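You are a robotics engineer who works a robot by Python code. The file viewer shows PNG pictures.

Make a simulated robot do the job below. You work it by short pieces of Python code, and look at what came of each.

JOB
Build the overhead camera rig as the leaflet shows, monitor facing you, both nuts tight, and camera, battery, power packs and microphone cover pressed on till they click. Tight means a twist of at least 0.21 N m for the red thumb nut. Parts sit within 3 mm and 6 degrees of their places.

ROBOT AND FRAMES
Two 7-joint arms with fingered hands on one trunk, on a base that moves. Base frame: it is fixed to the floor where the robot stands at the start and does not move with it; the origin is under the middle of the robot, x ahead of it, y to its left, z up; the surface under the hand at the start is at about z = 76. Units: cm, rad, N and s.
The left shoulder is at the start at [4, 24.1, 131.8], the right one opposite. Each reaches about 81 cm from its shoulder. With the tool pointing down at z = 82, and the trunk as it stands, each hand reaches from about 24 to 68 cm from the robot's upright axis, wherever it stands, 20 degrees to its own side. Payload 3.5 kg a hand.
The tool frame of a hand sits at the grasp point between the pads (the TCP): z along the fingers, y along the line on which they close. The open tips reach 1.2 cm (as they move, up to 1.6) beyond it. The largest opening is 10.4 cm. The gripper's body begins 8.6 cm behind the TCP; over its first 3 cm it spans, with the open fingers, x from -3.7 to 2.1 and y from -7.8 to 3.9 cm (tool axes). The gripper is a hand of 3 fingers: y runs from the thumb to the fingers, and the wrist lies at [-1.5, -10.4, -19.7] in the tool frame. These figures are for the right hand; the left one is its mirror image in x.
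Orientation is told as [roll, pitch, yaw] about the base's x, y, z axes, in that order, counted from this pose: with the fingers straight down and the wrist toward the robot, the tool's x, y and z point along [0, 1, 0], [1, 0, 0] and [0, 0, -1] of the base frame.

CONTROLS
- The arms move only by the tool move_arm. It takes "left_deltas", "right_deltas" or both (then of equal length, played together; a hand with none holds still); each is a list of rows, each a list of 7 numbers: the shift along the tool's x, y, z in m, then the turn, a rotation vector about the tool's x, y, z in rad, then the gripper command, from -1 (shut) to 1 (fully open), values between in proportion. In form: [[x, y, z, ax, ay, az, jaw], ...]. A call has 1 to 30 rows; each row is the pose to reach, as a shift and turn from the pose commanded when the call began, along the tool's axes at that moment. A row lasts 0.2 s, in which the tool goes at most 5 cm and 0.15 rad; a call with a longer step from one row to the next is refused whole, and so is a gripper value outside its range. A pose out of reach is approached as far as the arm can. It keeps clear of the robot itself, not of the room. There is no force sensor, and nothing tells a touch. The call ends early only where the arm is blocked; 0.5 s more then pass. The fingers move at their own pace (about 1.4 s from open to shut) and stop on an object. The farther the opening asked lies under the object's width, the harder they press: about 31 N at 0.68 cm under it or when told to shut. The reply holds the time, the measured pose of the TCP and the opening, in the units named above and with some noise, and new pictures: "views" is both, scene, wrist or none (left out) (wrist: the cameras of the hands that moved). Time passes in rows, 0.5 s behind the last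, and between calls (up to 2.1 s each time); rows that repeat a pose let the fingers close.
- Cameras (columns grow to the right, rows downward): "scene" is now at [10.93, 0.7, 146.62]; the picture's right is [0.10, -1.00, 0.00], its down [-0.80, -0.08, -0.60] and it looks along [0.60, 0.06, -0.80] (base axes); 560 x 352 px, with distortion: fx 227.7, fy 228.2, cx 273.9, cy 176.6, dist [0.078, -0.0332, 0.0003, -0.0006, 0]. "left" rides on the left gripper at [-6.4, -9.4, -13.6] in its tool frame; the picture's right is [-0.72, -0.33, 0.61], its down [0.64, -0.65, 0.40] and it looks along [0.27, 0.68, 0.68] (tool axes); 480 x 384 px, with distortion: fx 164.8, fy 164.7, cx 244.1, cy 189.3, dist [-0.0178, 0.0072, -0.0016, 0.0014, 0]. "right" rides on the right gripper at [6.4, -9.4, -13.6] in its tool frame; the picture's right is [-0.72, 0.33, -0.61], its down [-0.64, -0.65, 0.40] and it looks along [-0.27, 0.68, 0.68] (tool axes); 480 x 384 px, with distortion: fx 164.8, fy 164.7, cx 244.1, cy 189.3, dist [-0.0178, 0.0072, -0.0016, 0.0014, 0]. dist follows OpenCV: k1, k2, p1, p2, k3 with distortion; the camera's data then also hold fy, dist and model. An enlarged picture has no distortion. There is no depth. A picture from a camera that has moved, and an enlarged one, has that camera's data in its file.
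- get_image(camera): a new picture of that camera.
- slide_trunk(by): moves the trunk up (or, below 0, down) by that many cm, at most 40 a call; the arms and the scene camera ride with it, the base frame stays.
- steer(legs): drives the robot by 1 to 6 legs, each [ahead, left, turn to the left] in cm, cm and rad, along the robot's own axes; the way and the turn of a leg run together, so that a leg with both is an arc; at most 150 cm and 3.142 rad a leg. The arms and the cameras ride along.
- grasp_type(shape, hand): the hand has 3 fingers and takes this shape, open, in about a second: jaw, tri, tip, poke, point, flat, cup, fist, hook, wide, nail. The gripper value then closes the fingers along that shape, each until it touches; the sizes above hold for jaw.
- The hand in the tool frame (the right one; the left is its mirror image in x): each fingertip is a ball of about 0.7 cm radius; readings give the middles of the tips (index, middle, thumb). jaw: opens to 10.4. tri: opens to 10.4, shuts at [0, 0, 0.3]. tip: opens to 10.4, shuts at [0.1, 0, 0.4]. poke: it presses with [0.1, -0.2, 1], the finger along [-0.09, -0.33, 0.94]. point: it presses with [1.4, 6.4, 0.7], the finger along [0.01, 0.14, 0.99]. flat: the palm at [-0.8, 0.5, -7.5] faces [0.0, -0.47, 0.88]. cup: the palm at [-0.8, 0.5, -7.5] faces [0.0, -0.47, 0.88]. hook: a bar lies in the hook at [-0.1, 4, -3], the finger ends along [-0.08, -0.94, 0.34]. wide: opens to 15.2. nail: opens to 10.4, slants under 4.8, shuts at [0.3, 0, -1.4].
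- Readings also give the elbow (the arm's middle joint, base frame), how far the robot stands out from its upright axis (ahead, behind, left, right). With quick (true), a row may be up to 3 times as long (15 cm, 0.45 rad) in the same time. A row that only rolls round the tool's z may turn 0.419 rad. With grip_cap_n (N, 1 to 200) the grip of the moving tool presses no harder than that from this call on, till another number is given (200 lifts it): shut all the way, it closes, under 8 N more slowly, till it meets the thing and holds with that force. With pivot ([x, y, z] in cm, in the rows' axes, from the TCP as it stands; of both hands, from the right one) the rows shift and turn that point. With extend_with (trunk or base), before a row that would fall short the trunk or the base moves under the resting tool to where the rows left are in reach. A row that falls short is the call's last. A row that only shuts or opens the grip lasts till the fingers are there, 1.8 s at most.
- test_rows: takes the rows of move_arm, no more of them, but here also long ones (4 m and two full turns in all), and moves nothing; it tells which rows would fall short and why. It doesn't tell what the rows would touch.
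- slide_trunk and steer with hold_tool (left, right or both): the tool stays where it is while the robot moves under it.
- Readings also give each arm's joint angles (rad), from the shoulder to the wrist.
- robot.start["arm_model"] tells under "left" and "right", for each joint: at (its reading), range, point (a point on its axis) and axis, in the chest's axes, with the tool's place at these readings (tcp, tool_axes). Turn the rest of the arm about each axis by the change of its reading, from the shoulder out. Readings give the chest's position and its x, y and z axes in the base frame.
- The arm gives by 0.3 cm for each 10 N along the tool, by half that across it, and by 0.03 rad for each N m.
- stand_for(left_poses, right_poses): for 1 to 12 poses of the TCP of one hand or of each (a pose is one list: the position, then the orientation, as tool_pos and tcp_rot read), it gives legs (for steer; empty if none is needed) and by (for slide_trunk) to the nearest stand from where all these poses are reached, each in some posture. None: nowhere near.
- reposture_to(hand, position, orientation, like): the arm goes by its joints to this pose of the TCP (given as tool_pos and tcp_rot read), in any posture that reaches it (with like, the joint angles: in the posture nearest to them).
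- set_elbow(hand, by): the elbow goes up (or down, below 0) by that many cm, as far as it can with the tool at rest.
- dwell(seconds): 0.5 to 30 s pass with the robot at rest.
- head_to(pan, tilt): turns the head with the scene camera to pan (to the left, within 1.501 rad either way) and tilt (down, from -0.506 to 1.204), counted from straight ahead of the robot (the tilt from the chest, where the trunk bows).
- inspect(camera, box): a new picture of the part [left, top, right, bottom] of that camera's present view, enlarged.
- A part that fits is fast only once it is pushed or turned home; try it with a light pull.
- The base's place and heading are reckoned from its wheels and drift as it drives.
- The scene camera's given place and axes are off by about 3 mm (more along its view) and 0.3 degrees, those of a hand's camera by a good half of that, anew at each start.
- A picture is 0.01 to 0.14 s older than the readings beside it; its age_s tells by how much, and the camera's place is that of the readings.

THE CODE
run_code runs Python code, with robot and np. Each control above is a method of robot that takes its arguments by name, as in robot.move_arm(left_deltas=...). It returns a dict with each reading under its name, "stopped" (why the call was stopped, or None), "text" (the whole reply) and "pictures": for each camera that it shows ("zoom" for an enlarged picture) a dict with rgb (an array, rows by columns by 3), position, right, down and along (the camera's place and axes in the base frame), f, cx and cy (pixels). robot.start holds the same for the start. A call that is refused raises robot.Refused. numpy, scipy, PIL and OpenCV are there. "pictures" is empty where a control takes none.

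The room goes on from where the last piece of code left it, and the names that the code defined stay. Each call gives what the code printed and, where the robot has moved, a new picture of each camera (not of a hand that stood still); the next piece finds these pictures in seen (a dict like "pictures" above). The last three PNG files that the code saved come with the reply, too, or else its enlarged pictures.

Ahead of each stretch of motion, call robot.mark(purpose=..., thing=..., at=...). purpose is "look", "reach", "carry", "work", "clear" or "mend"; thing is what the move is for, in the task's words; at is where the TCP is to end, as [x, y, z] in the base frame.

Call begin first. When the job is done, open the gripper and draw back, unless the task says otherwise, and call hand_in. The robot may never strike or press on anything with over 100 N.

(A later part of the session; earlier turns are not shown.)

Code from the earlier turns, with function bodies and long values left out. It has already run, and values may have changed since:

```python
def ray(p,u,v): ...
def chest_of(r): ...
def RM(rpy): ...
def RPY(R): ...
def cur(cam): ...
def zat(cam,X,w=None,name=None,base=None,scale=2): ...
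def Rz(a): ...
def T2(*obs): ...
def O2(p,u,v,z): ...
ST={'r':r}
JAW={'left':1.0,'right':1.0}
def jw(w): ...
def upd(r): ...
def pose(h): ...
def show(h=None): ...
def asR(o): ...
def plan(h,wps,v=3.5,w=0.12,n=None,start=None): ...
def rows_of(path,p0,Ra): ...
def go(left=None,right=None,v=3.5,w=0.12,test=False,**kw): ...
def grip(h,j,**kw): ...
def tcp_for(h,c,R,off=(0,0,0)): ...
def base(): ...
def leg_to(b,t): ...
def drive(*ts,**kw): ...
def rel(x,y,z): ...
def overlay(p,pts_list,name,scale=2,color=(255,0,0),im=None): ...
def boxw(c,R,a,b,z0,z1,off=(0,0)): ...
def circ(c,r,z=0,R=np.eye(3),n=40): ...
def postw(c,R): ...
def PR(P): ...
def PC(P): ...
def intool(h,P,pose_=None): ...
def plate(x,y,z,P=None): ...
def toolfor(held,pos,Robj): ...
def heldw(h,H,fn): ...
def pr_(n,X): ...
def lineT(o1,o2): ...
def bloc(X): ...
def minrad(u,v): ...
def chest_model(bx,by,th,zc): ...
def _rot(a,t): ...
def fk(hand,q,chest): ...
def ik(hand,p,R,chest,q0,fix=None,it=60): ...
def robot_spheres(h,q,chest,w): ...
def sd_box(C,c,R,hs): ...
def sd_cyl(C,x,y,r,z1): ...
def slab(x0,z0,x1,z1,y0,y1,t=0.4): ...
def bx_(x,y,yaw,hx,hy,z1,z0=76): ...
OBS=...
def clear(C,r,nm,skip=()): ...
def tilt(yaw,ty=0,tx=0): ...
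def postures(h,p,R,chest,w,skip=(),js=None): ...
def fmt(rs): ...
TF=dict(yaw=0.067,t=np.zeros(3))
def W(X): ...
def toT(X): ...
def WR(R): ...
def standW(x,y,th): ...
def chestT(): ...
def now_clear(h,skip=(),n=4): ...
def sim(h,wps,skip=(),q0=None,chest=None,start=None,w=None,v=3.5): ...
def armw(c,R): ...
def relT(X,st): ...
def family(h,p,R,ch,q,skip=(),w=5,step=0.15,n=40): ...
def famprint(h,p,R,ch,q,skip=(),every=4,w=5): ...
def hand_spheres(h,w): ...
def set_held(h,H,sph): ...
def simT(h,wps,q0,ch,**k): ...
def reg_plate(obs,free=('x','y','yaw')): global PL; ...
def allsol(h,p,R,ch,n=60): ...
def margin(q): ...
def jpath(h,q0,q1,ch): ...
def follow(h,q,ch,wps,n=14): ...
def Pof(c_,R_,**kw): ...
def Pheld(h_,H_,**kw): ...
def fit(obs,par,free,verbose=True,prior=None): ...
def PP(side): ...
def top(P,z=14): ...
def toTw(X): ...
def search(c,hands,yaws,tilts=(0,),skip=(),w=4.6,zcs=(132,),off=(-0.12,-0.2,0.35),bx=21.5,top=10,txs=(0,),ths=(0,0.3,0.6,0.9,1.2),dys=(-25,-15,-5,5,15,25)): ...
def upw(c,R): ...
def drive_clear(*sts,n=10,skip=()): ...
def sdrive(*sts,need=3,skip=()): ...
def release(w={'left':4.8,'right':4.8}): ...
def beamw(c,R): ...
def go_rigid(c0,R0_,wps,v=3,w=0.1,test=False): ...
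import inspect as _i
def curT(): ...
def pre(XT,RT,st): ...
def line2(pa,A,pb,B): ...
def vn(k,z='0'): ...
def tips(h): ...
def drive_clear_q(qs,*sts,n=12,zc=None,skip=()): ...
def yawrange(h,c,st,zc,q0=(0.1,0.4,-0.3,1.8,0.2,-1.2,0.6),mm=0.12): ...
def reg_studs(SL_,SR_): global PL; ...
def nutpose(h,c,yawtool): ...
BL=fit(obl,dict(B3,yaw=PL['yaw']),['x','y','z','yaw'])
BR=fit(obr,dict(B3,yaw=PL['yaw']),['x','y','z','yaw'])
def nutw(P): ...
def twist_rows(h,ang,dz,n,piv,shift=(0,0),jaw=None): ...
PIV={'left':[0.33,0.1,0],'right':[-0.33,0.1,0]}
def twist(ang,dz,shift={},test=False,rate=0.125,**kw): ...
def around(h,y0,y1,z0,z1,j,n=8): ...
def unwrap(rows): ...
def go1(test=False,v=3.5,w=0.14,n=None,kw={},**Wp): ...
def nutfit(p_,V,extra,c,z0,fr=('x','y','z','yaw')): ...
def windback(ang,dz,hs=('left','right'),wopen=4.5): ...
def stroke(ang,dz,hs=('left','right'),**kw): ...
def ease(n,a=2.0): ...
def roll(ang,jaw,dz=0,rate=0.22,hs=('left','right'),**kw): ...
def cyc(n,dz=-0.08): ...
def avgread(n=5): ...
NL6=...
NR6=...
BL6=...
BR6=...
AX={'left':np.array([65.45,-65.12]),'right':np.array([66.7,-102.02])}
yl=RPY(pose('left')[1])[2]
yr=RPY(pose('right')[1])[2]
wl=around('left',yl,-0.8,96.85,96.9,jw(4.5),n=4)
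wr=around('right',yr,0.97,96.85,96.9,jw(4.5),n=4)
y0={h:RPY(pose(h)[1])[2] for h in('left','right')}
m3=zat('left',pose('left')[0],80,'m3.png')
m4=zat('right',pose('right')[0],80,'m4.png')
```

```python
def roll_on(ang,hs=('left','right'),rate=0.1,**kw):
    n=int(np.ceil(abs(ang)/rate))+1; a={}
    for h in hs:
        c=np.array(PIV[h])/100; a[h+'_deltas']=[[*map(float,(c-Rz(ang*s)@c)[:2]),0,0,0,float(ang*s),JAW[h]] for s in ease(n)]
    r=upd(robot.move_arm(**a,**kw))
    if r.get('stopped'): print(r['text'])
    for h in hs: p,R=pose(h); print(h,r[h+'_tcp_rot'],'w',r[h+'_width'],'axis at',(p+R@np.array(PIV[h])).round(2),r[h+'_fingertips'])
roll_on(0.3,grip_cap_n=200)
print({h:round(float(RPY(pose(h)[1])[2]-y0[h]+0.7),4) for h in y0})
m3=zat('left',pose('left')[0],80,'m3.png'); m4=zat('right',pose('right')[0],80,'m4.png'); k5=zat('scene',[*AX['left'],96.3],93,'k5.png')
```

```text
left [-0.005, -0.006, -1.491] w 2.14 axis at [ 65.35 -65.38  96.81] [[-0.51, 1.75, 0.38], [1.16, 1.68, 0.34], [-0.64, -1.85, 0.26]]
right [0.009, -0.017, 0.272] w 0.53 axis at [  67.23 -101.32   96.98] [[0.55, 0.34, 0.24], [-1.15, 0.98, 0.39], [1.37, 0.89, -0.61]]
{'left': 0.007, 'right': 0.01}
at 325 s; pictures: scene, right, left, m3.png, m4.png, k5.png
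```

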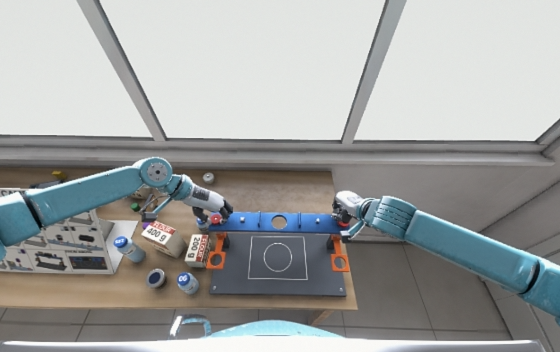

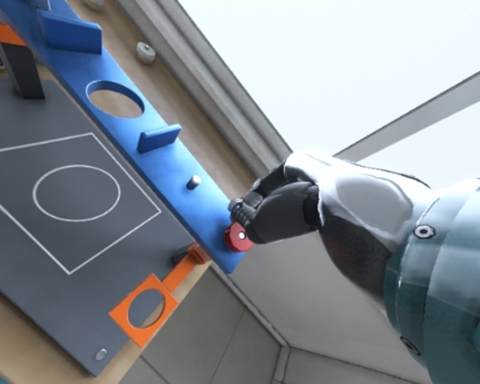

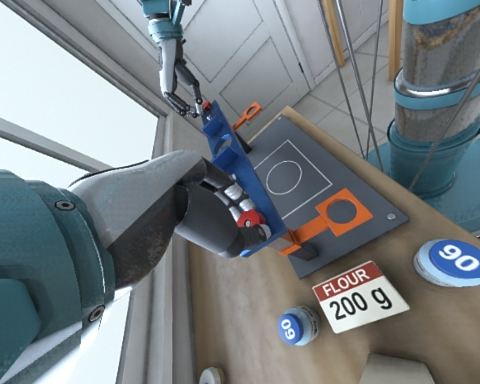

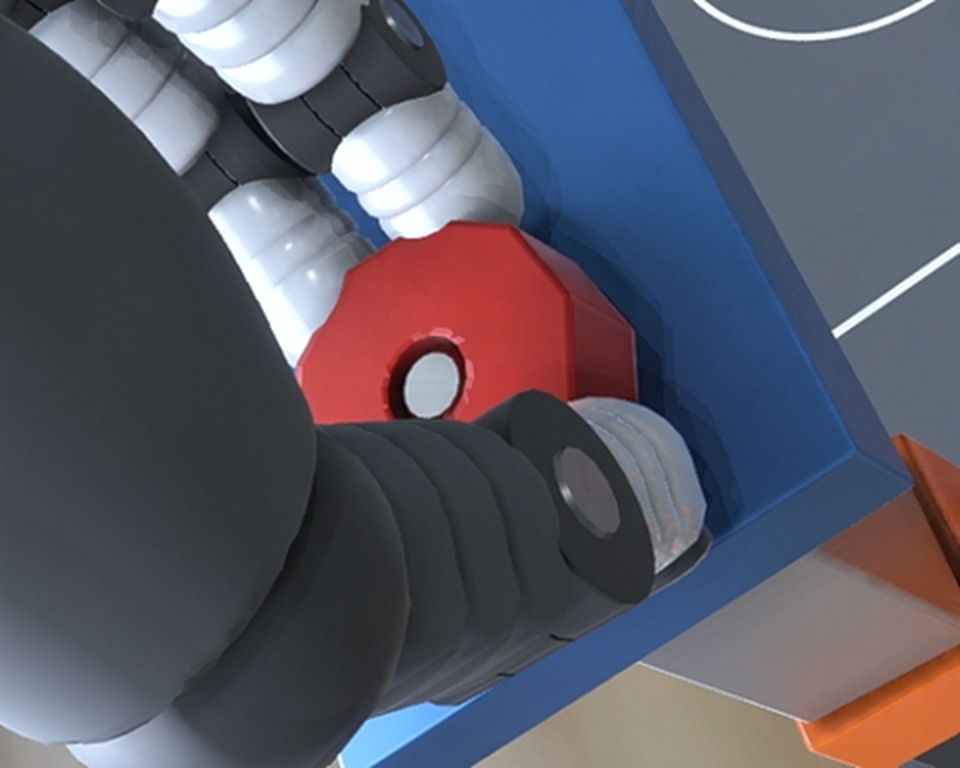

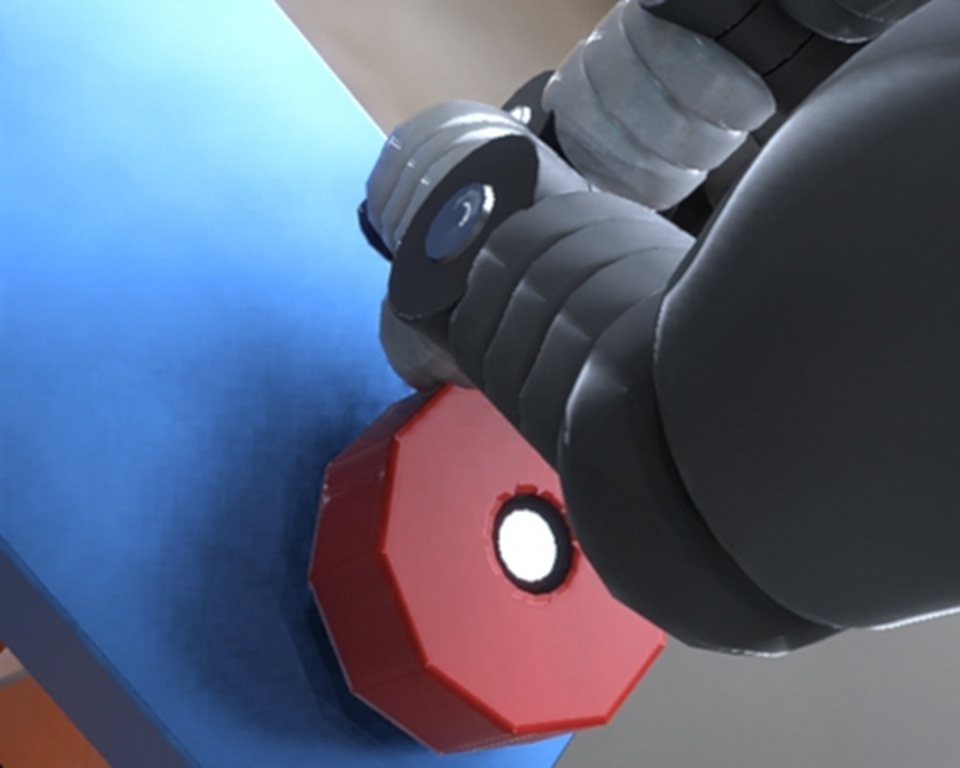

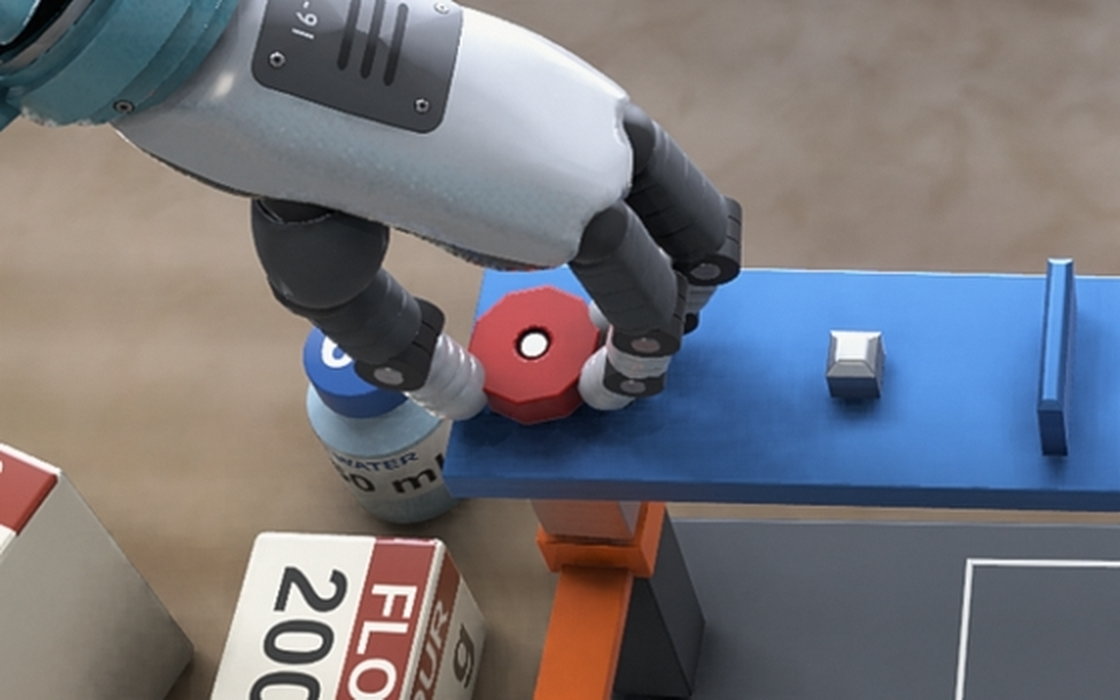

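```python
r=release({'left':4.6,'right':4.6}); print(r['left_tcp_rot'],r['right_tcp_rot'],r['left_fingertips'],r['right_fingertips'])
m3=zat('left',[*AX['left'],96.9],80,'m3.png'); m4=zat('right',[*AX['right'],96.9],80,'m4.png')
```

```text
{'left': (4.72, [65.34, -65.26, 96.8]), 'right': (4.69, [66.61, -101.6, 96.72])}
[-0.002, 0.004, -1.502] [0.001, -0.005, 0.267] [[-0.57, 2.99, 0.41], [1.09, 2.94, 0.42], [-0.02, -3.26, 0.22]] [[0.72, 2.96, 0.48], [-1.07, 2.98, 0.42], [-0.17, -3.18, 0.25]]
at 326 s; pictures: scene, right, left, m3.png, m4.png
```

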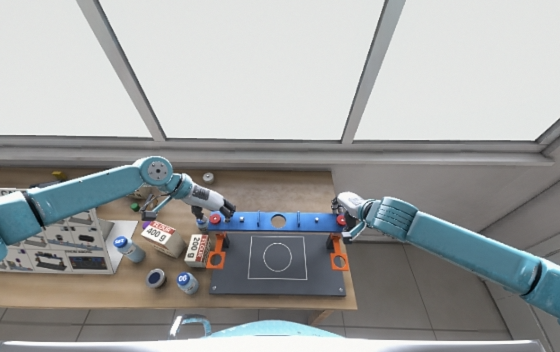

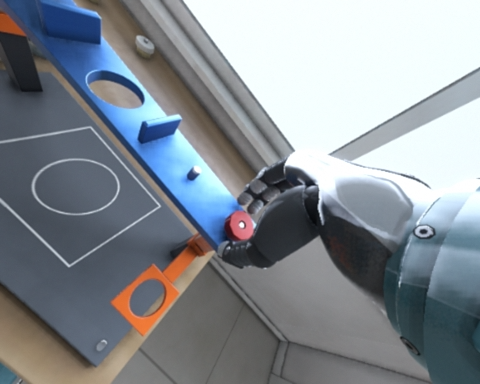

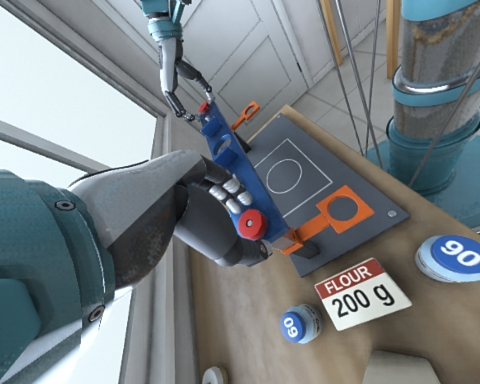

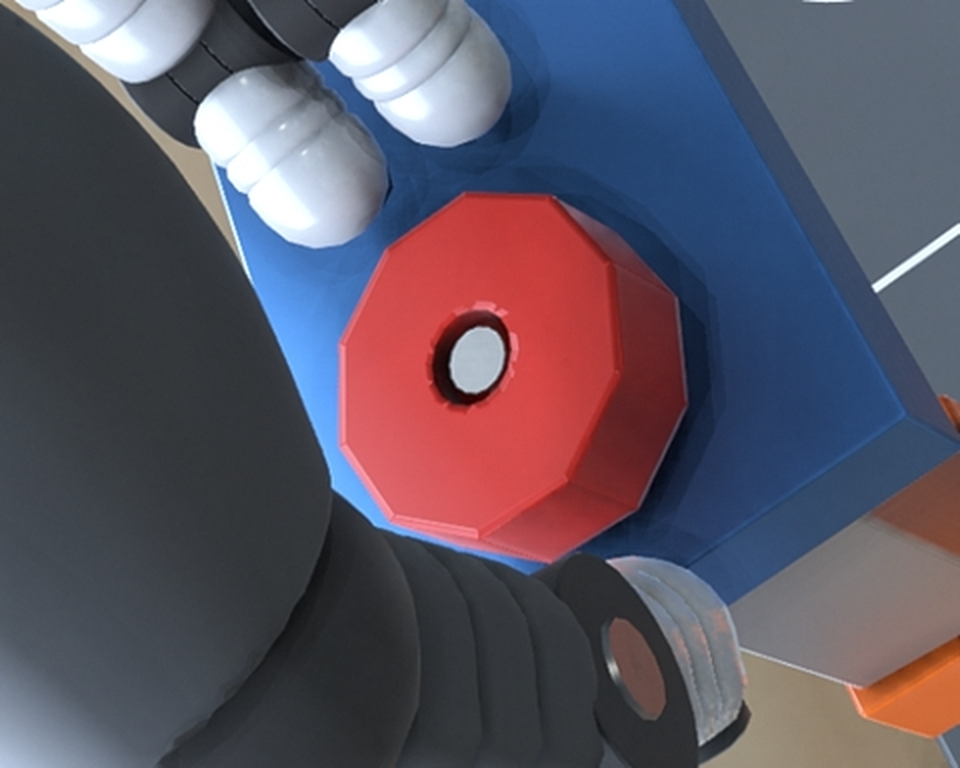

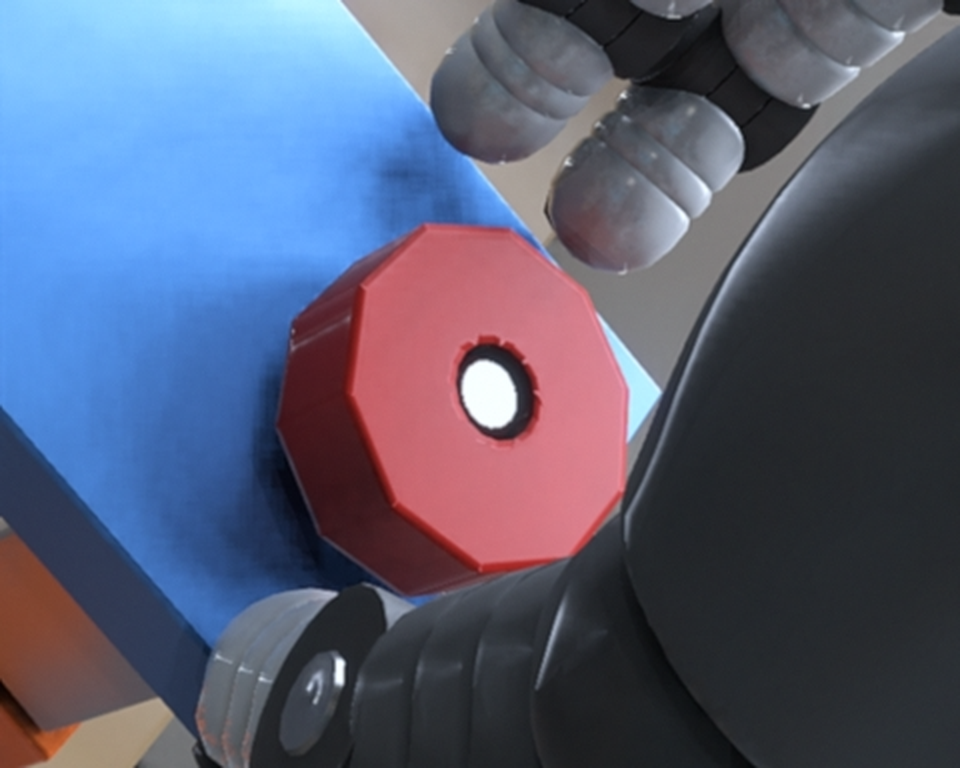

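```python
NL7=nutfit(m3,{0:(464,193),1:(553,196),2:(610,262),3:(615,371),4:(568,479),5:(478,535),6:(390,520),7:(340,445),8:(339,344),9:(385,251)},{2:(678,296),3:(687,403),4:(640,507),5:(553,562)},(472,357),96.8)
NR7=nutfit(m4,{0:(426,223),1:(514,228),2:(586,289),3:(627,386),4:(624,491),5:(571,558),6:(480,569),7:(397,505),8:(351,395),9:(361,287)},{6:(408,595),7:(321,535),8:(276,427),9:(291,322)},(497,391),96.8)
w5=lambda a:(a+np.pi/10)%(np.pi/5)-np.pi/10
print('turned',w5(NL7['yaw']-NL6['yaw']),w5(NR7['yaw']-NR6['yaw']))
```

```text
x=65.554(0.038) y=-65.463(0.046) z=96.744(0.074) yaw=-1.901(0.006) | rms 0.013 max 0.04@1
x=66.772(0.056) y=-102.183(0.023) z=96.845(0.072) yaw=1.229(0.006) | rms 0.015 max 0.04@10
turned -0.15864889385362235 -0.052310805430798135
at 326 s; pictures: none, as the robot has not moved
```

```python
robot.mark(purpose='work',thing='right red thumb nut',at=[66.7,-102.0,96.7])
r=upd(robot.move_arm(right_deltas=[[-0.003,0,0.001,0,0,0,jw(3.9)],[-0.003,0,0.001,0,0,0,-1]],grip_cap_n=30)); JAW['right']=-1
print(r['right_tool_pos'],r['right_tcp_rot'],r['right_width'],r['right_fingertips'])
y0=r['right_tcp_rot'][2]; PIV['right']=[-0.13,0.05,0]
roll_on(0.42,hs=('right',)); print('lag',RPY(pose('right')[1])[2]-y0+0.42)
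m4=zat('right',[*AX['right'],96.9],80,'m4.png')
```

```text
[66.71, -101.86, 96.61] [0.001, -0.005, 0.267] 2.38 [[0.63, 1.88, 0.44], [-1.12, 1.86, 0.45], [0.01, -2.0, 0.33]]
right [0.006, -0.003, -0.145] w 2.06 axis at [  66.85 -101.96   96.56] [[0.67, 1.81, 0.32], [-1.07, 1.99, 0.36], [-0.75, -1.9, 0.19]]
lag 0.008000000000000007
at 330 s; pictures: scene, right, m4.png
```

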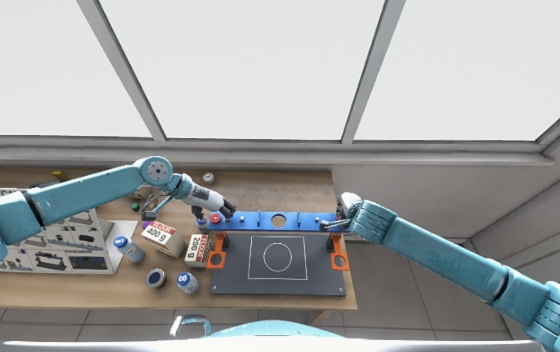

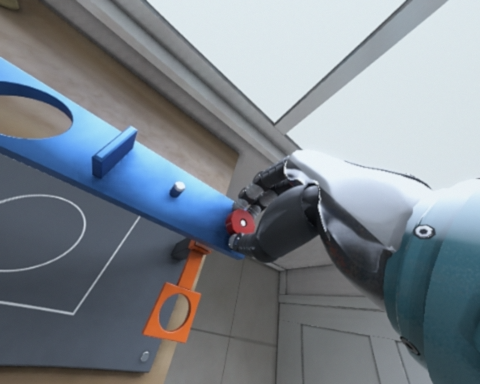

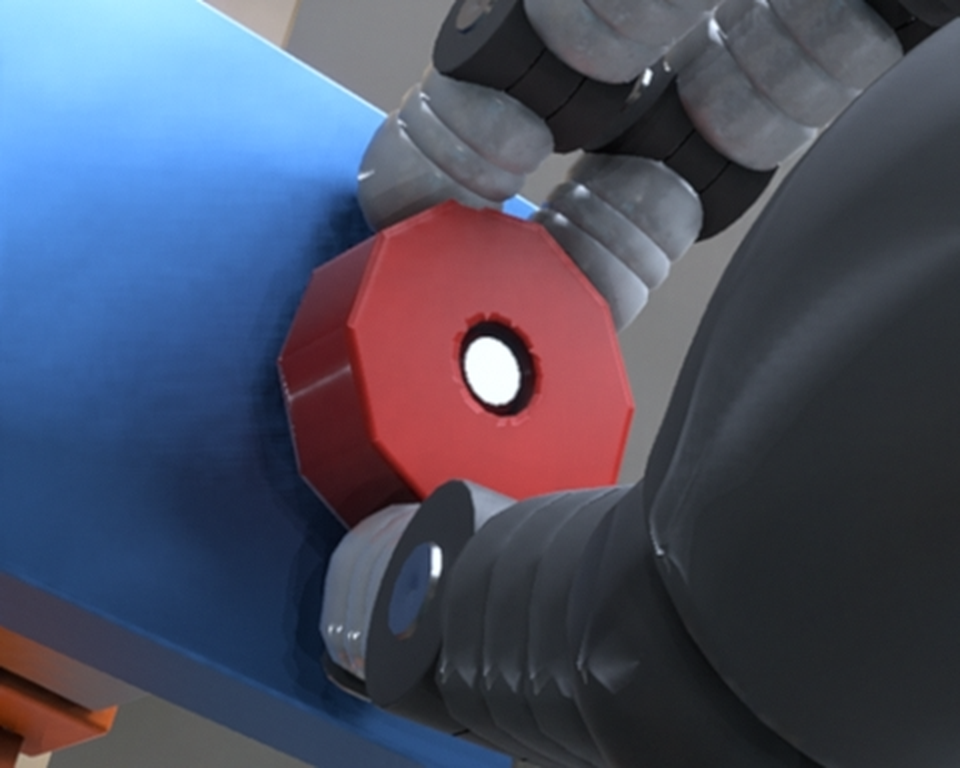

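```python
NR8=nutfit(m4,{0:(450,200),1:(541,222),3:(634,410),7:(377,443),8:(351,326),9:(378,235)},{7:(300,473),8:(277,361),9:(313,270)},(498,368),96.8); print('turned',w5(NR8['yaw']-NR7['yaw']))
roll_on(0.18,hs=('right',)); print('lag',RPY(pose('right')[1])[2]-y0+0.6)
m4=zat('right',[*AX['right'],96.9],80,'m4.png')
```

```text
x=66.967(0.065) y=-102.278(0.056) z=96.790(0.102) yaw=0.582(0.008) | rms 0.027 max 0.06@0
turned -0.01831492561929715
right [0.003, -0.005, -0.318] w 2.05 axis at [  66.84 -101.99   96.66] [[0.61, 1.78, 0.2], [-1.1, 1.96, 0.35], [-0.38, -1.99, 0.31]]
lag 0.014999999999999902
at 331 s; pictures: scene, right, m4.png
```

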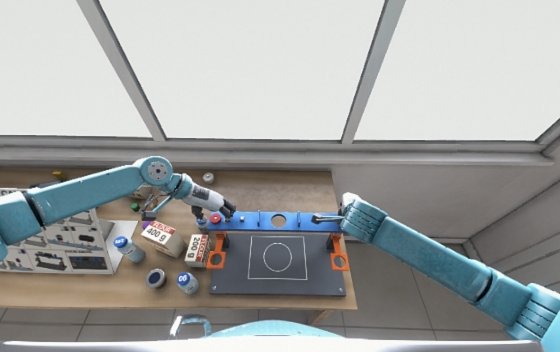

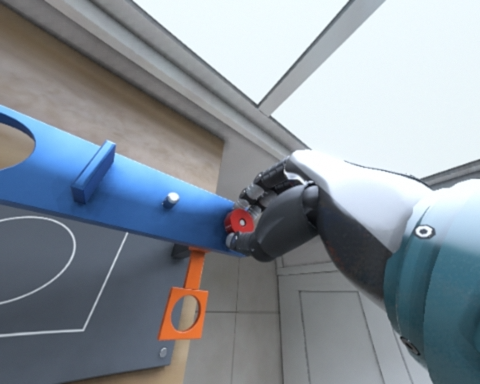

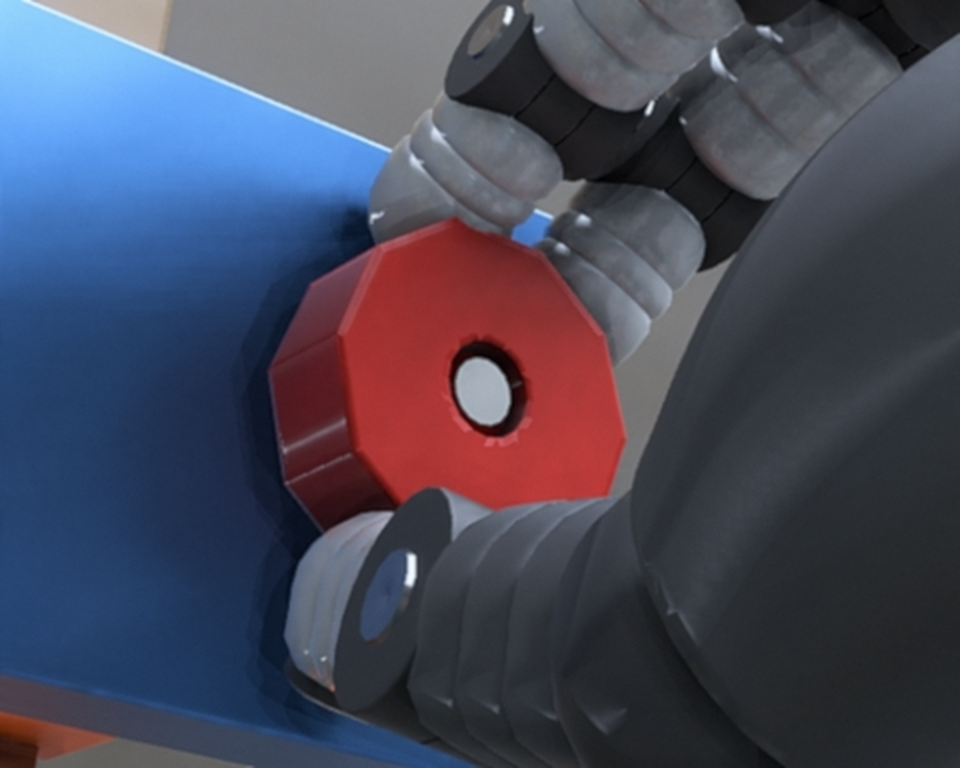

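```python
NR9=nutfit(m4,{0:(455,217),1:(542,251),3:(626,440),7:(357,452),8:(339,336),9:(372,248)},{7:(284,483),8:(268,372),9:(310,285)},(488,389),96.8); print('turned',w5(NR9['yaw']-NR8['yaw']))
OBS['postL']=('box',[61.7,-68.9,86.5],np.eye(3),[1.6,1.6,10.5]); OBS['postR']=('box',[61.7,-105.9,86.5],np.eye(3),[1.6,1.6,10.5])
L1=np.array([90.9,-57.3,78.8]); L2=np.array([88.0,-40.6,78.8])
search(L1,['right'],[0.4,0.8,1.2,1.57],tilts=(0,-0.12),skip=('lamp1',),zcs=(126,132),w=5.8,ths=(0,0.3,0.6),dys=(-25,-15,-5,5))
search(L2,['left'],[-0.4,-0.8,-1.2,0,0.4],tilts=(0,-0.12),skip=('lamp2',),zcs=(126,132),w=5.8,ths=(-0.3,0,0.3,0.6),dys=(-25,-15,-5,5))
```

```text
x=66.702(0.054) y=-102.161(0.065) z=96.868(0.101) yaw=0.339(0.008) | rms 0.019 max 0.06@5
turned -0.2432365779908121
right 0.4 0 0 hand hits (-1.3, 'sill', 'hand')
right 0.4 -0.12 0 hand hits (-1.1, 'sill', 'hand')
right 0.8 0 0 hand hits (-0.6, 'sill', 'hand')
right 0.8 -0.12 0 hand hits (-0.3, 'sill', 'hand')
right 1.2 0 0 hand (0.7, 'sill', 'hand')
right 1.2 -0.12 0 hand (1.1, 'sill', 'hand')
      ((4.7, 'walls', 'elbow'), (21.5, -52, 0.6, 126), [0.73, 0.81, -0.8, 0.94, 1.54, -0.69, -0.95])
      ((6.4, 'walls', 'elbow'), (21.5, -42, 0.6, 126), [0.63, 0.98, -0.8, 0.9, 1.88, -0.7, -1.26])
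right 1.57 0 0 hand (1.8, 'sill', 'hand')
right 1.57 -0.12 0 hand (2.5, 'sill', 'hand')
left -0.4 0 0 hand (1.6, 'sill', 'hand')
      ((1.4, 'leaflet', 'fore'), (21.5, -65, -0.6, 126), [0.64, 1.34, -1.3, 1.28, 1.18, -0.19, 0.47])
      ((1.4, 'leaflet', 'fore'), (21.5, -65, -0.6, 132), [0.58, 1.12, -1.3, 0.97, 1.79, -0.12, -0.19])
left -0.4 -0.12 0 hand (1.5, 'sill', 'hand')
      ((1.6, 'leaflet', 'fore'), (21.5, -65, -0.6, 132), [0.59, 1.09, -1.3, 0.83, 2.68, -0.26, -1.02])
      ((1.5, 'leaflet', 'fore'), (21.5, -55, -0.6, 132), [0.67, 1.0, -1.3, 1.0, 1.39, -0.19, 0.26])
left -0.8 0 0 hand (1.9, 'fl300', 'hand')
      ((2.4, 'leaflet', 'fore'), (21.5, -55, -0.6, 132), [0.71, 0.97, -1.3, 0.87, 2.2, -0.32, -0.95])
      ((2.2, 'leaflet', 'fore'), (21.5, -55, -0.6, 126), [0.78, 1.18, -1.3, 1.22, 1.78, -0.32, -0.45])
left -0.8 -0.12 0 hand (1.3, 'fl300', 'hand')
      ((2.4, 'leaflet', 'fore'), (21.5, -65, -0.6, 126), [0.71, 1.21, -1.3, 0.86, 2.67, -0.61, -1.31])
      ((2.3, 'leaflet', 'fore'), (21.5, -55, -0.6, 126), [0.79, 1.15, -1.3, 1.08, 2.21, -0.43, -0.82])
left -1.2 0 0 hand (0.9, 'fl300', 'hand')
      ((3.0, 'leaflet', 'fore'), (21.5, -55, -0.6, 126), [0.84, 1.09, -1.3, 0.94, 2.33, -0.65, -1.35])
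      ((0.2, 'leaflet', 'fore'), (21.5, -55, -0.6, 126), [0.6, 1.02, -0.8, 0.94, 1.96, -0.78, -1.22])
left -1.2 -0.12 0 hand (0.7, 'fl300', 'hand')
left 0 0 0 hand (1.6, 'sill', 'hand')
      ((2.9, 'leaflet', 'fore'), (21.5, -85, -0.6, 126), [0.1, 1.33, -0.8, 0.83, 2.46, -0.23, -0.64])
      ((2.2, 'leaflet', 'fore'), (21.5, -85, -0.6, 126), [-0.12, 1.22, -0.3, 0.83, 1.92, -0.34, -0.37])
left 0 -0.12 0 hand (1.6, 'sill', 'hand')
      ((0.6, 'leaflet', 'fore'), (21.5, -75, -0.6, 126), [0.5, 1.41, -1.3, 1.14, 1.63, -0.06, 0.43])
      ((0.6, 'leaflet', 'fore'), (21.5, -55, -0.6, 132), [0.66, 1.0, -1.3, 1.16, 0.41, -0.47, 1.55])
left 0.4 0 0 hand (1.7, 'sill', 'hand')
      ((4.7, 'leaflet', 'fore'), (21.5, -85, -0.6, 126), [-0.15, 1.25, -0.3, 1.01, 0.9, -0.44, 0.99])
      ((5.4, 'leaflet', 'fore'), (21.5, -85, -0.6, 126), [0.11, 1.36, -0.8, 1.01, 0.93, -0.32, 1.22])
left 0.4 -0.12 0 hand (1.9, 'sill', 'hand')
      ((4.3, 'leaflet', 'fore'), (21.5, -85, -0.6, 126), [0.41, 1.4, -1.3, 0.96, 1.22, -0.09, 1.18])
      ((3.7, 'leaflet', 'fore'), (21.5, -85, -0.6, 126), [0.06, 1.37, -0.8, 0.96, 1.26, -0.17, 0.99])
at 331 s; pictures: none, as the robot has not moved
```

```python
search(L1,['left'],[-0.4,-0.8,-1.2,-1.57],tilts=(0,-0.12,0.12),skip=('lamp1',),zcs=(124,130),w=5.8,ths=(0.3,0.6,0.9),dys=(-25,-15,-5,5))
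search(L2,['right'],[0.4,0.8,1.2,1.57],tilts=(0,),skip=('lamp2',),zcs=(124,130),w=5.8,ths=(0.3,0.6,0.9),dys=(-25,-15,-5,5))
```

```text
left -0.4 0 0 hand hits (-1.3, 'sill', 'hand')
left -0.4 -0.12 0 hand hits (-1.4, 'sill', 'hand')
left -0.4 0.12 0 hand hits (-1.1, 'sill', 'hand')
left -0.8 0 0 hand hits (-0.6, 'sill', 'hand')
left -0.8 -0.12 0 hand hits (-0.9, 'sill', 'hand')
left -0.8 0.12 0 hand hits (-0.3, 'sill', 'hand')
left -1.2 0 0 hand (0.7, 'sill', 'hand')
      ((4.7, 'leaflet', 'elbow'), (21.5, -72, -0.6, 124), [0.59, 0.84, -0.3, 0.81, 1.53, -1.05, -1.23])
      ((5.8, 'leaflet', 'elbow'), (21.5, -67, -0.9, 124), [-0.12, 1.29, -0.3, 1.13, 2.29, -0.61, -1.27])
left -1.2 -0.12 0 hand hits (0.1, 'sill', 'hand')
left -1.2 0.12 0 hand (1.1, 'sill', 'hand')
      ((8.3, 'leaflet', 'fore'), (21.5, -82, -0.6, 124), [0.41, 1.01, -0.3, 0.8, 1.8, -0.96, -1.48])
      ((8.6, 'window', 'wrist'), (21.5, -77, -0.9, 124), [-0.58, 1.48, -0.3, 1.09, 0.1, 0.55, 1.09])
left -1.57 0 0 hand (1.8, 'sill', 'hand')
      ((3.8, 'window', 'wrist'), (21.5, -67, -0.9, 124), [0.2, 1.14, -0.3, 0.83, 2.09, -1.07, -1.62])
      ((3.6, 'window', 'wrist'), (21.5, -67, -0.9, 124), [0.39, 1.26, -0.8, 0.83, 2.46, -0.96, -1.73])
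left -1.57 -0.12 0 hand (0.8, 'sill', 'hand')
left -1.57 0.12 0 hand (2.5, 'sill', 'hand')
      ((5.3, 'leaflet', 'elbow'), (21.5, -67, -0.9, 124), [-0.01, 1.24, -0.3, 1.03, 2.26, -0.82, -1.68])
      ((5.9, 'window', 'wrist'), (21.5, -67, -0.9, 124), [0.24, 1.36, -0.8, 1.03, 2.61, -0.73, -1.83])
right 0.4 0 0 hand (1.6, 'sill', 'hand')
      ((6.0, 'beam', 'elbow'), (21.5, -43, 0.3, 124), [0.8, 0.05, -0.3, 0.88, 0.16, -0.9, 0.12])
      ((6.3, 'fl400', 'fore'), (21.5, -33, 0.3, 124), [0.67, 0.29, -0.3, 1.1, 0.39, -0.95, 0.03])
right 0.8 0 0 hand (2.3, 'sill', 'hand')
      ((7.2, 'beam', 'elbow'), (21.5, -33, 0.3, 124), [0.76, 0.33, -0.3, 0.92, 0.78, -0.96, -0.58])
      ((8.5, 'fl400', 'fore'), (21.5, -23, 0.3, 124), [0.71, 0.53, -0.3, 0.93, 1.03, -0.97, -0.75])
right 1.2 0 0 hand (2.3, 'fl300', 'hand')
      ((7.9, 'postL', 'elbow'), (21.5, -26, 0.6, 124), [0.4, 0.93, -0.3, 1.05, 1.58, -0.97, -1.1])
      ((10.3, 'window', 'wrist'), (21.5, -16, 0.6, 124), [0.36, 1.04, -0.3, 0.83, 1.86, -1.04, -1.42])
right 1.57 0 0 hand (1.1, 'fl300', 'hand')
      ((6.5, 'window', 'wrist'), (21.5, -36, 0.6, 124), [0.73, 0.65, -0.3, 0.78, 1.35, -1.24, -1.41])
      ((6.1, 'window', 'wrist'), (21.5, -41, 0.9, 124), [0.22, 1.07, -0.3, 1.13, 1.82, -0.93, -1.25])
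at 331 s; pictures: none, as the robot has not moved
```

```python
stL1=(21.5,-77,-0.68); RL1=tilt(-1.42,0.06); pL1=tcp_for('left',L1,RL1,(-0.25,0,0.35))
for zc in(124,127):
    ch=chest_model(*stL1,zc); q=ik('left',pL1,RL1,ch,np.array([0.4,1.0,-0.4,0.8,1.8,-1,-1.5]),fix=(2,-0.4))
    if q is not None: print(zc,q.round(2),clear(*robot_spheres('left',q,ch,5.8),('lamp1',))[:4])
pl,Rl=pre([87.5,-57.3,110],RL1,stL1); print(toT(pl),curT())
pl0,Rl0=pose('left'); pr0,Rr0=pose('right'); hd=base()[2]
JAW['right']=jw(4.6)
wl=[(pl0+[0,0,4],None,None),(pl0+[-1,8,12],None,None),(pl,Rl,jw(5.8))]; wr=[(pr0+[0,0,4],None,None),(rel(46,-22,122),RM([0,0,hd+0.4]),jw(5.8))]
ql=sim('left',wl,skip=('postL','beam')); qr=sim('right',wr,skip=('postR','beam'))
drive_clear_q({'left':ql,'right':qr},stL1)
JAW['right']=-1
```

```text
124 [ 0.49  1.02 -0.4   0.69  1.9  -1.11 -1.65] [(2.0, 'sill', 'hand'), (5.3, 'wall', 'hand'), (6.2, 'window', 'hand'), (7.8, 'leaflet', 'fore')]
127 [ 0.73  0.86 -0.4   0.25  1.77 -1.18 -1.89] [(2.0, 'sill', 'hand'), (5.3, 'wall', 'hand'), (6.0, 'window', 'wrist'), (9.4, 'lamp2', 'hand')]
[ 58.626 -29.211 110.   ] [ 20.694 -86.702   0.017]
sim left end q [ 0.88  1.47 -1.22  1.21  2.3  -0.92 -1.38] [(2.6, 'walls', 'hand', [62.0, -69.0, 98.0]), (7.9, 'leaflet', 'hand', [59.0, -33.0, 110.0]), (8.3, 'armL', 'hand', [62.0, -69.0, 98.0]), (14.8, 'fl200', 'hand', [62.0, -69.0, 98.0])]
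sim right end q [ 0.88  0.89 -0.69  2.06  0.99 -1.44  0.47] [(4.6, 'walls', 'hand', [62.0, -106.0, 97.0]), (8.1, 'armR', 'hand', [62.0, -106.0, 97.0]), (27.9, 'postL', 'cam', [62.0, -106.0, 97.0]), (27.9, 'window', 'hand', [67.0, -108.0, 122.0])]
left (6.1, 'leaflet', 'hand') right (24.1, 'postR', 'hand') max x 21.5
at 331 s; pictures: none, as the robot has not moved
```

```python
stL1=(21.5,-74,-0.8)
ch=chest_model(*stL1,124); q=ik('left',pL1,RL1,ch,np.array([0.4,1.0,-0.4,0.8,1.8,-1,-1.5]),fix=(2,-0.5)); print(q.round(2),clear(*robot_spheres('left',q,ch,5.8),('lamp1',))[:4])
pl,Rl=pre([87.5,-57.3,110],RL1,stL1)
robot.mark(purpose='clear',thing='red thumb nuts',at=pl.round(1).tolist())
r=release({'right':4.6}); print(r['right_tcp_rot'])
m4=zat('right',[*AX['right'],96.9],80,'m4.png')
pl0,Rl0=pose('left'); pr0,Rr0=pose('right')
wl=[(pl0+[0,0,4],None,None),(pl0+[-2,8,11],None,None),(pl,Rl,jw(5.8))]; wr=[(pr0+[0,0,4],None,None),(rel(46,-22,122),RM([0,0,hd+0.4]),jw(5.8))]
ql=sim('left',wl,skip=('postL','beam')); drive_clear_q({'left':ql,'right':qr},stL1)
go(left=wl,right=wr); show(); drive_clear(stL1)
```

```text
[ 0.21  1.22 -0.5   0.88  2.29 -0.9  -1.65] [(2.0, 'sill', 'hand'), (5.3, 'wall', 'hand'), (6.2, 'window', 'hand'), (7.2, 'leaflet', 'elbow')]
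{'right': (4.79, [66.86, -101.82, 96.64])}
[0.002, -0.002, -0.335]
sim left end q [ 0.84  1.64 -1.33  1.35  2.47 -0.77 -1.42] [(2.6, 'walls', 'hand', [62.0, -69.0, 98.0]), (8.3, 'armL', 'hand', [62.0, -69.0, 98.0]), (10.9, 'leaflet', 'hand', [55.0, -35.0, 110.0]), (14.8, 'fl200', 'hand', [62.0, -69.0, 98.0])]
left (6.1, 'leaflet', 'hand') right (24.1, 'postR', 'hand') max x 21.5
left at [56.03, -23.5, 109.94] [0.06, -0.001, -0.57] w 5.63 err [-0.17  0.06 -0.06]
right at [72.02, -103.98, 122.11] [-0.002, 0.001, 0.449] w 5.63 err [-0.06 -0.11  0.11]
left [56.03, -23.5, 109.94] [0.06, -0.001, -0.57] w 5.63 q [0.82, 1.644, -1.321, 1.347, 2.484, -0.773, -1.433] el [25.68, -29.62, 142.31]
right [72.02, -103.98, 122.11] [-0.002, 0.001, 0.449] w 5.63 q [0.878, 0.885, -0.682, 2.065, 0.997, -1.449, 0.471] el [46.84, -129.34, 130.48]
t 336.7 base [25.07, -84.1, 0.048] chest [25.29, -83.92, 142.26] out [53.3, 24.0, 71.0, 53.9]
drive clear (6.0, 'leaflet', 'hand', 'left') max base x 21.5
at 337 s; pictures: scene, right, left, m4.png
```

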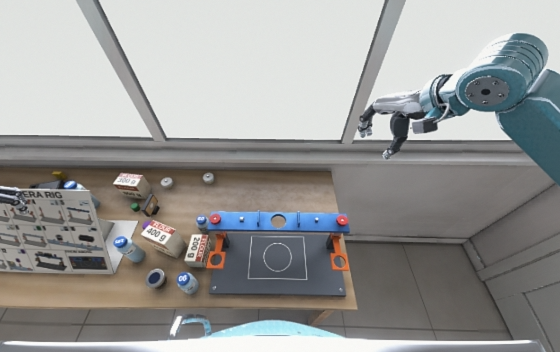

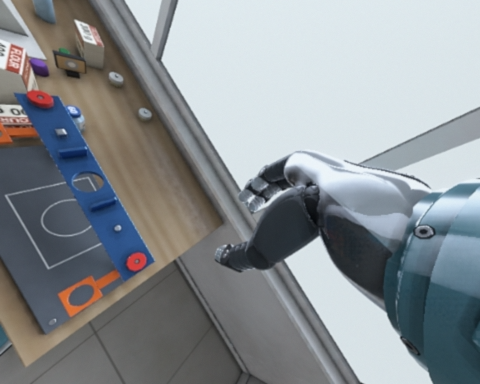

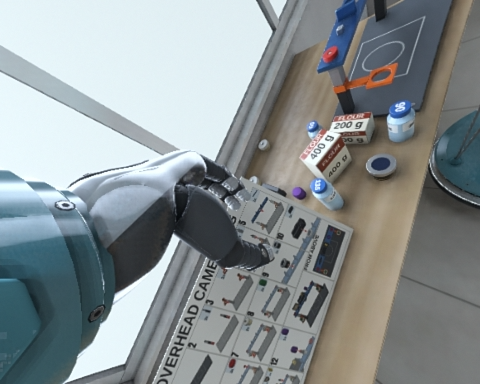

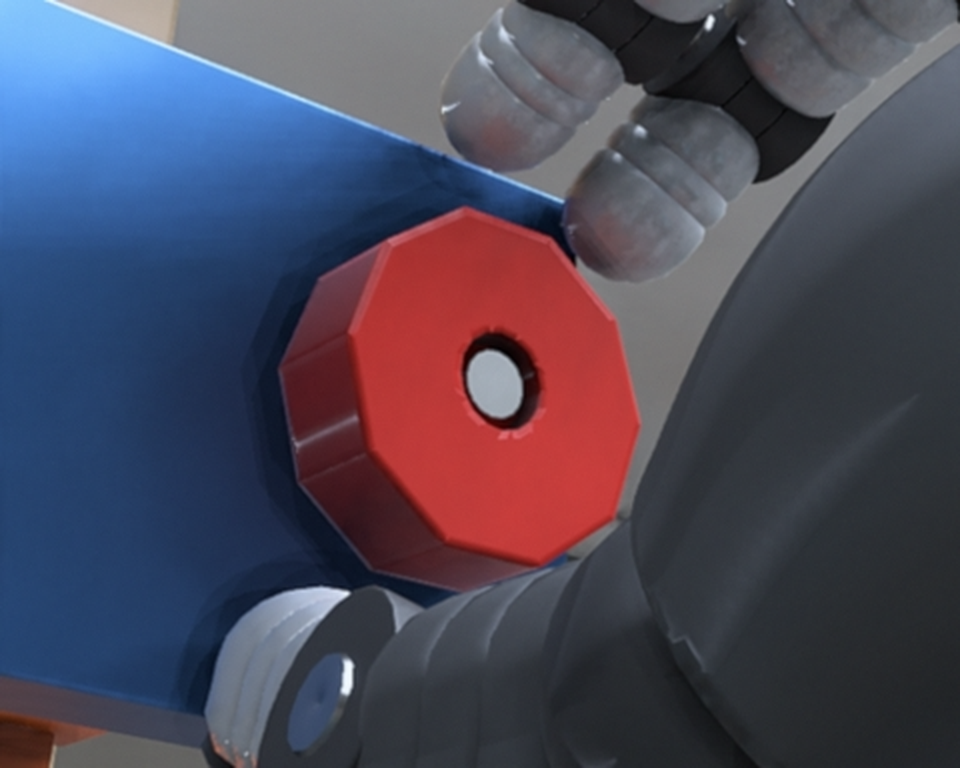

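```python
robot.mark(purpose='reach',thing='lamp',at=W(pL1).round(1).tolist())
sdrive(stL1); print(curT(),toT(pose('left')[0])); now_clear('left'); now_clear('right')
c1=zat('left',W(L1),100,'c1.png')
ch=chest_model(*curT(),124); p_,R_=pose('left')
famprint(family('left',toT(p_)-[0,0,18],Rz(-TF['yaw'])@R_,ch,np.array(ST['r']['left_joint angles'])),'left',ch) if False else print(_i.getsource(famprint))
```

```text
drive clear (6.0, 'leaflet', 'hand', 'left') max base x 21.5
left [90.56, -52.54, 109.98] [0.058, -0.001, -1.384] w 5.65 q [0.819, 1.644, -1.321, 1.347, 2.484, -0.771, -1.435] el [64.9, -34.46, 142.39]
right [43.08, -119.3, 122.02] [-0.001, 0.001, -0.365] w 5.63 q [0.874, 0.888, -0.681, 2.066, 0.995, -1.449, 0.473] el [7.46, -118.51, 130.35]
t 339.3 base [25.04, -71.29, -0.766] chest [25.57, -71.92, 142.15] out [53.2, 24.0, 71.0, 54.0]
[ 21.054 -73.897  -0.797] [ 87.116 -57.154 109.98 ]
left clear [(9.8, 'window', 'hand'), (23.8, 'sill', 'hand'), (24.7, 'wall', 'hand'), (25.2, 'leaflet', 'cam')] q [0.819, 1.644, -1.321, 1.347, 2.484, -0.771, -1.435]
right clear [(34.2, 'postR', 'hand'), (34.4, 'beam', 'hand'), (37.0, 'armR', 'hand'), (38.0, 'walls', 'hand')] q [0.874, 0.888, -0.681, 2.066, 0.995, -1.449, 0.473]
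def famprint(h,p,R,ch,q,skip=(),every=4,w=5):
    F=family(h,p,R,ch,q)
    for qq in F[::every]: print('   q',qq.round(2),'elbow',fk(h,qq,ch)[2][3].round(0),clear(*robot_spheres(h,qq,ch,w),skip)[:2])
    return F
at 339 s; pictures: scene, right, left, c1.png
```

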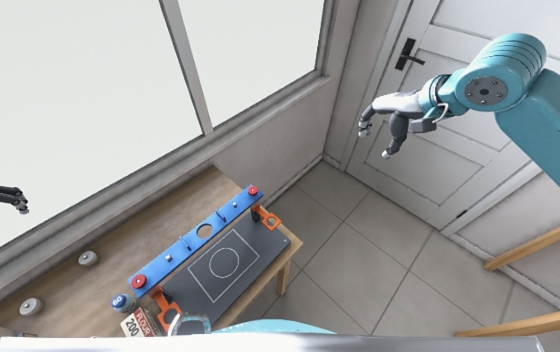

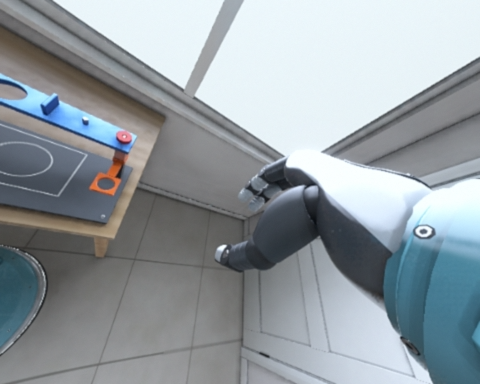

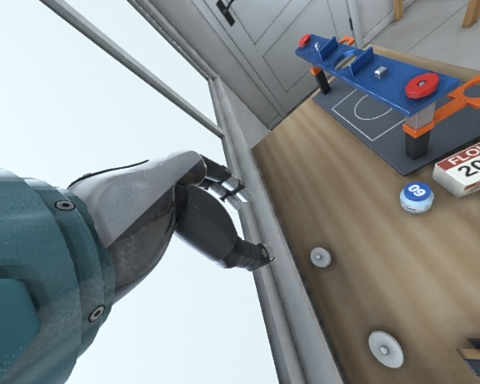

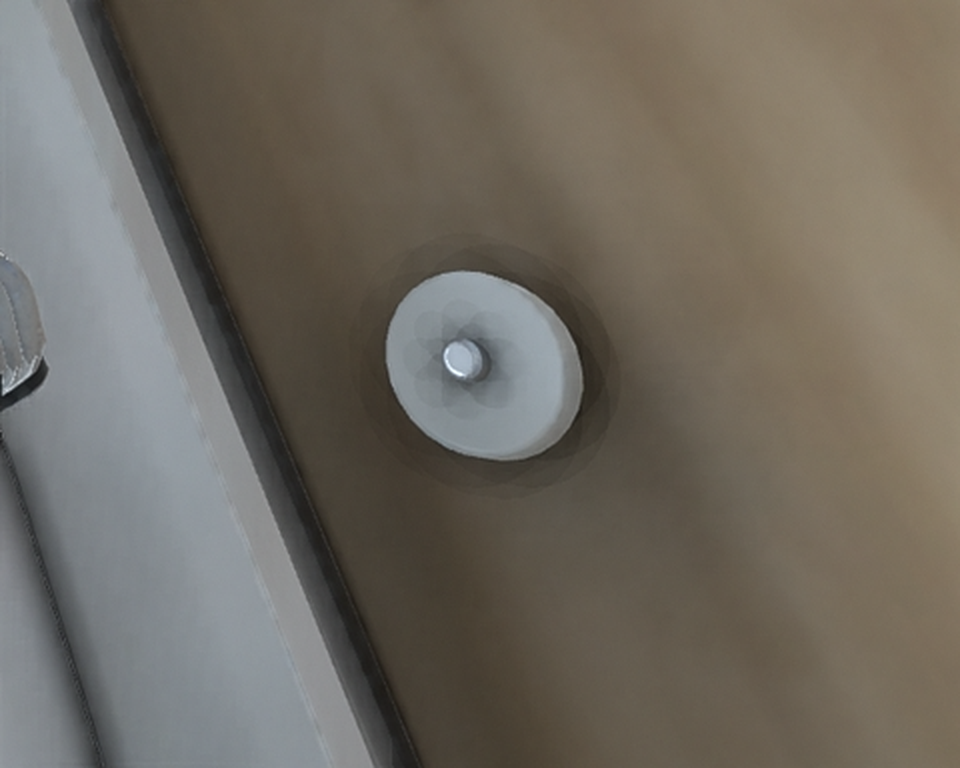

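```python
F=famprint('left',toT(p_)-[0,0,18],Rz(-TF['yaw'])@R_,ch,np.array(ST['r']['left_joint angles']),every=4)
print(toT(O2(c1,459,358,80.1)))
```

```text
q [ 2.88  2.13 -2.47  1.43  1.57 -1.36 -1.13] elbow [ 59. -40. 109.] [(4.6, 'leaflet', 'fore'), (8.0, 'sill', 'hand')]
   q [ 2.52  1.93 -2.47  1.43  1.89 -1.09 -1.17] elbow [ 60. -38. 116.] [(7.6, 'leaflet', 'fore'), (8.0, 'sill', 'hand')]
   q [ 2.08  1.8  -2.27  1.43  2.15 -0.92 -1.27] elbow [ 61. -37. 120.] [(8.0, 'sill', 'hand'), (9.8, 'window', 'hand')]
   q [ 1.63  1.74 -1.95  1.43  2.33 -0.83 -1.36] elbow [ 62. -38. 123.] [(8.0, 'sill', 'hand'), (9.8, 'window', 'hand')]
   q [ 1.18  1.73 -1.6   1.43  2.47 -0.77 -1.44] elbow [ 62. -39. 125.] [(8.0, 'sill', 'hand'), (9.8, 'window', 'hand')]
   q [ 0.73  1.74 -1.25  1.43  2.63 -0.73 -1.54] elbow [ 63. -39. 126.] [(8.0, 'sill', 'hand'), (9.8, 'window', 'hand')]
   q [ 0.29  1.78 -0.93  1.43  2.84 -0.69 -1.68] elbow [ 64. -41. 128.] [(8.0, 'sill', 'hand'), (9.8, 'window', 'hand')]
[ 90.725 -57.799  80.1  ]
at 339 s; pictures: none, as the robot has not moved
```

```python
L1=np.array([90.8,-57.7,78.8]); pL1=tcp_for('left',L1,RL1,(-0.25,0,0.35))
wl=[(W([88.0,-57.5,103]),WR(RL1),jw(5.8))]; q=sim('left',wl)
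ch=chest_model(*curT(),124.5); F=famprint('left',np.array([88,-57.5,85.5]),RL1,ch,q,every=4)
go(left=wl,test=True)
```

```text
sim left end q [ 0.76  1.48 -1.39  1.14  2.63 -0.73 -1.64] [(8.9, 'window', 'hand', [88.0, -58.0, 103.0]), (17.0, 'sill', 'hand', [88.0, -58.0, 103.0]), (18.2, 'wall', 'hand', [88.0, -58.0, 103.0]), (21.0, 'leaflet', 'cam', [88.0, -58.0, 103.0])]
   q [ 1.8   1.55 -2.45  1.24  2.77 -0.69 -1.73] elbow [ 65. -42. 122.] [(4.5, 'lamp1', 'hand'), (4.8, 'sill', 'hand')]
   q [ 1.38  1.56 -2.02  1.24  2.74 -0.69 -1.72] elbow [ 65. -42. 122.] [(4.5, 'lamp1', 'hand'), (4.7, 'sill', 'hand')]
   q [ 0.96  1.56 -1.59  1.24  2.73 -0.69 -1.71] elbow [ 65. -41. 122.] [(4.5, 'lamp1', 'hand'), (4.7, 'sill', 'hand')]
   q [ 0.54  1.56 -1.16  1.24  2.71 -0.7  -1.7 ] elbow [ 65. -41. 122.] [(4.5, 'lamp1', 'hand'), (4.7, 'sill', 'hand')]
   q [ 0.12  1.55 -0.73  1.24  2.69 -0.7  -1.68] elbow [ 65. -41. 122.] [(4.5, 'lamp1', 'hand'), (4.8, 'sill', 'hand')]
   q [-0.28  1.53 -0.29  1.24  2.63 -0.71 -1.65] elbow [ 65. -41. 121.] [(4.5, 'lamp1', 'hand'), (4.8, 'sill', 'hand')]
   q [-0.42  1.39  0.06  1.24  2.31 -0.8  -1.48] elbow [ 63. -40. 118.] [(4.5, 'lamp1', 'hand'), (4.8, 'sill', 'hand')]
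   q [-0.29  1.17  0.27  1.24  1.89 -1.01 -1.33] elbow [ 61. -40. 113.] [(4.5, 'lamp1', 'hand'), (4.8, 'sill', 'hand')]
   q [-0.11  0.94  0.48  1.24  1.51 -1.28 -1.29] elbow [ 59. -43. 107.] [(4.3, 'leaflet', 'fore'), (4.5, 'lamp1', 'hand')]
   q [ 0.11  0.72  0.71  1.24  1.14 -1.55 -1.36] elbow [ 59. -48. 103.] [(4.5, 'lamp1', 'hand'), (4.8, 'sill', 'hand')]
   q [ 0.34  0.55  0.95  1.24  0.76 -1.77 -1.51] elbow [ 60. -54. 101.] [(4.5, 'lamp1', 'hand'), (4.8, 'sill', 'hand')]
   q [ 0.58  0.44  1.2   1.24  0.36 -1.91 -1.74] elbow [ 62. -59. 102.] [(3.3, 'postL', 'elbow'), (3.8, 'beam', 'elbow')]
   q [ 0.82  0.38  1.44  1.24 -0.06 -1.95 -1.99] elbow [ 64. -64. 104.] [(2.3, 'postL', 'elbow'), (3.4, 'beam', 'elbow')]
4 rows: every row is in reach
left fingertips at the last pose, as now bent (base frame): [[91.5, -56.4, 102.4], [93.2, -56.2, 102.5], [90.8, -49.2, 102.5]]
at 339 s; pictures: scene
```

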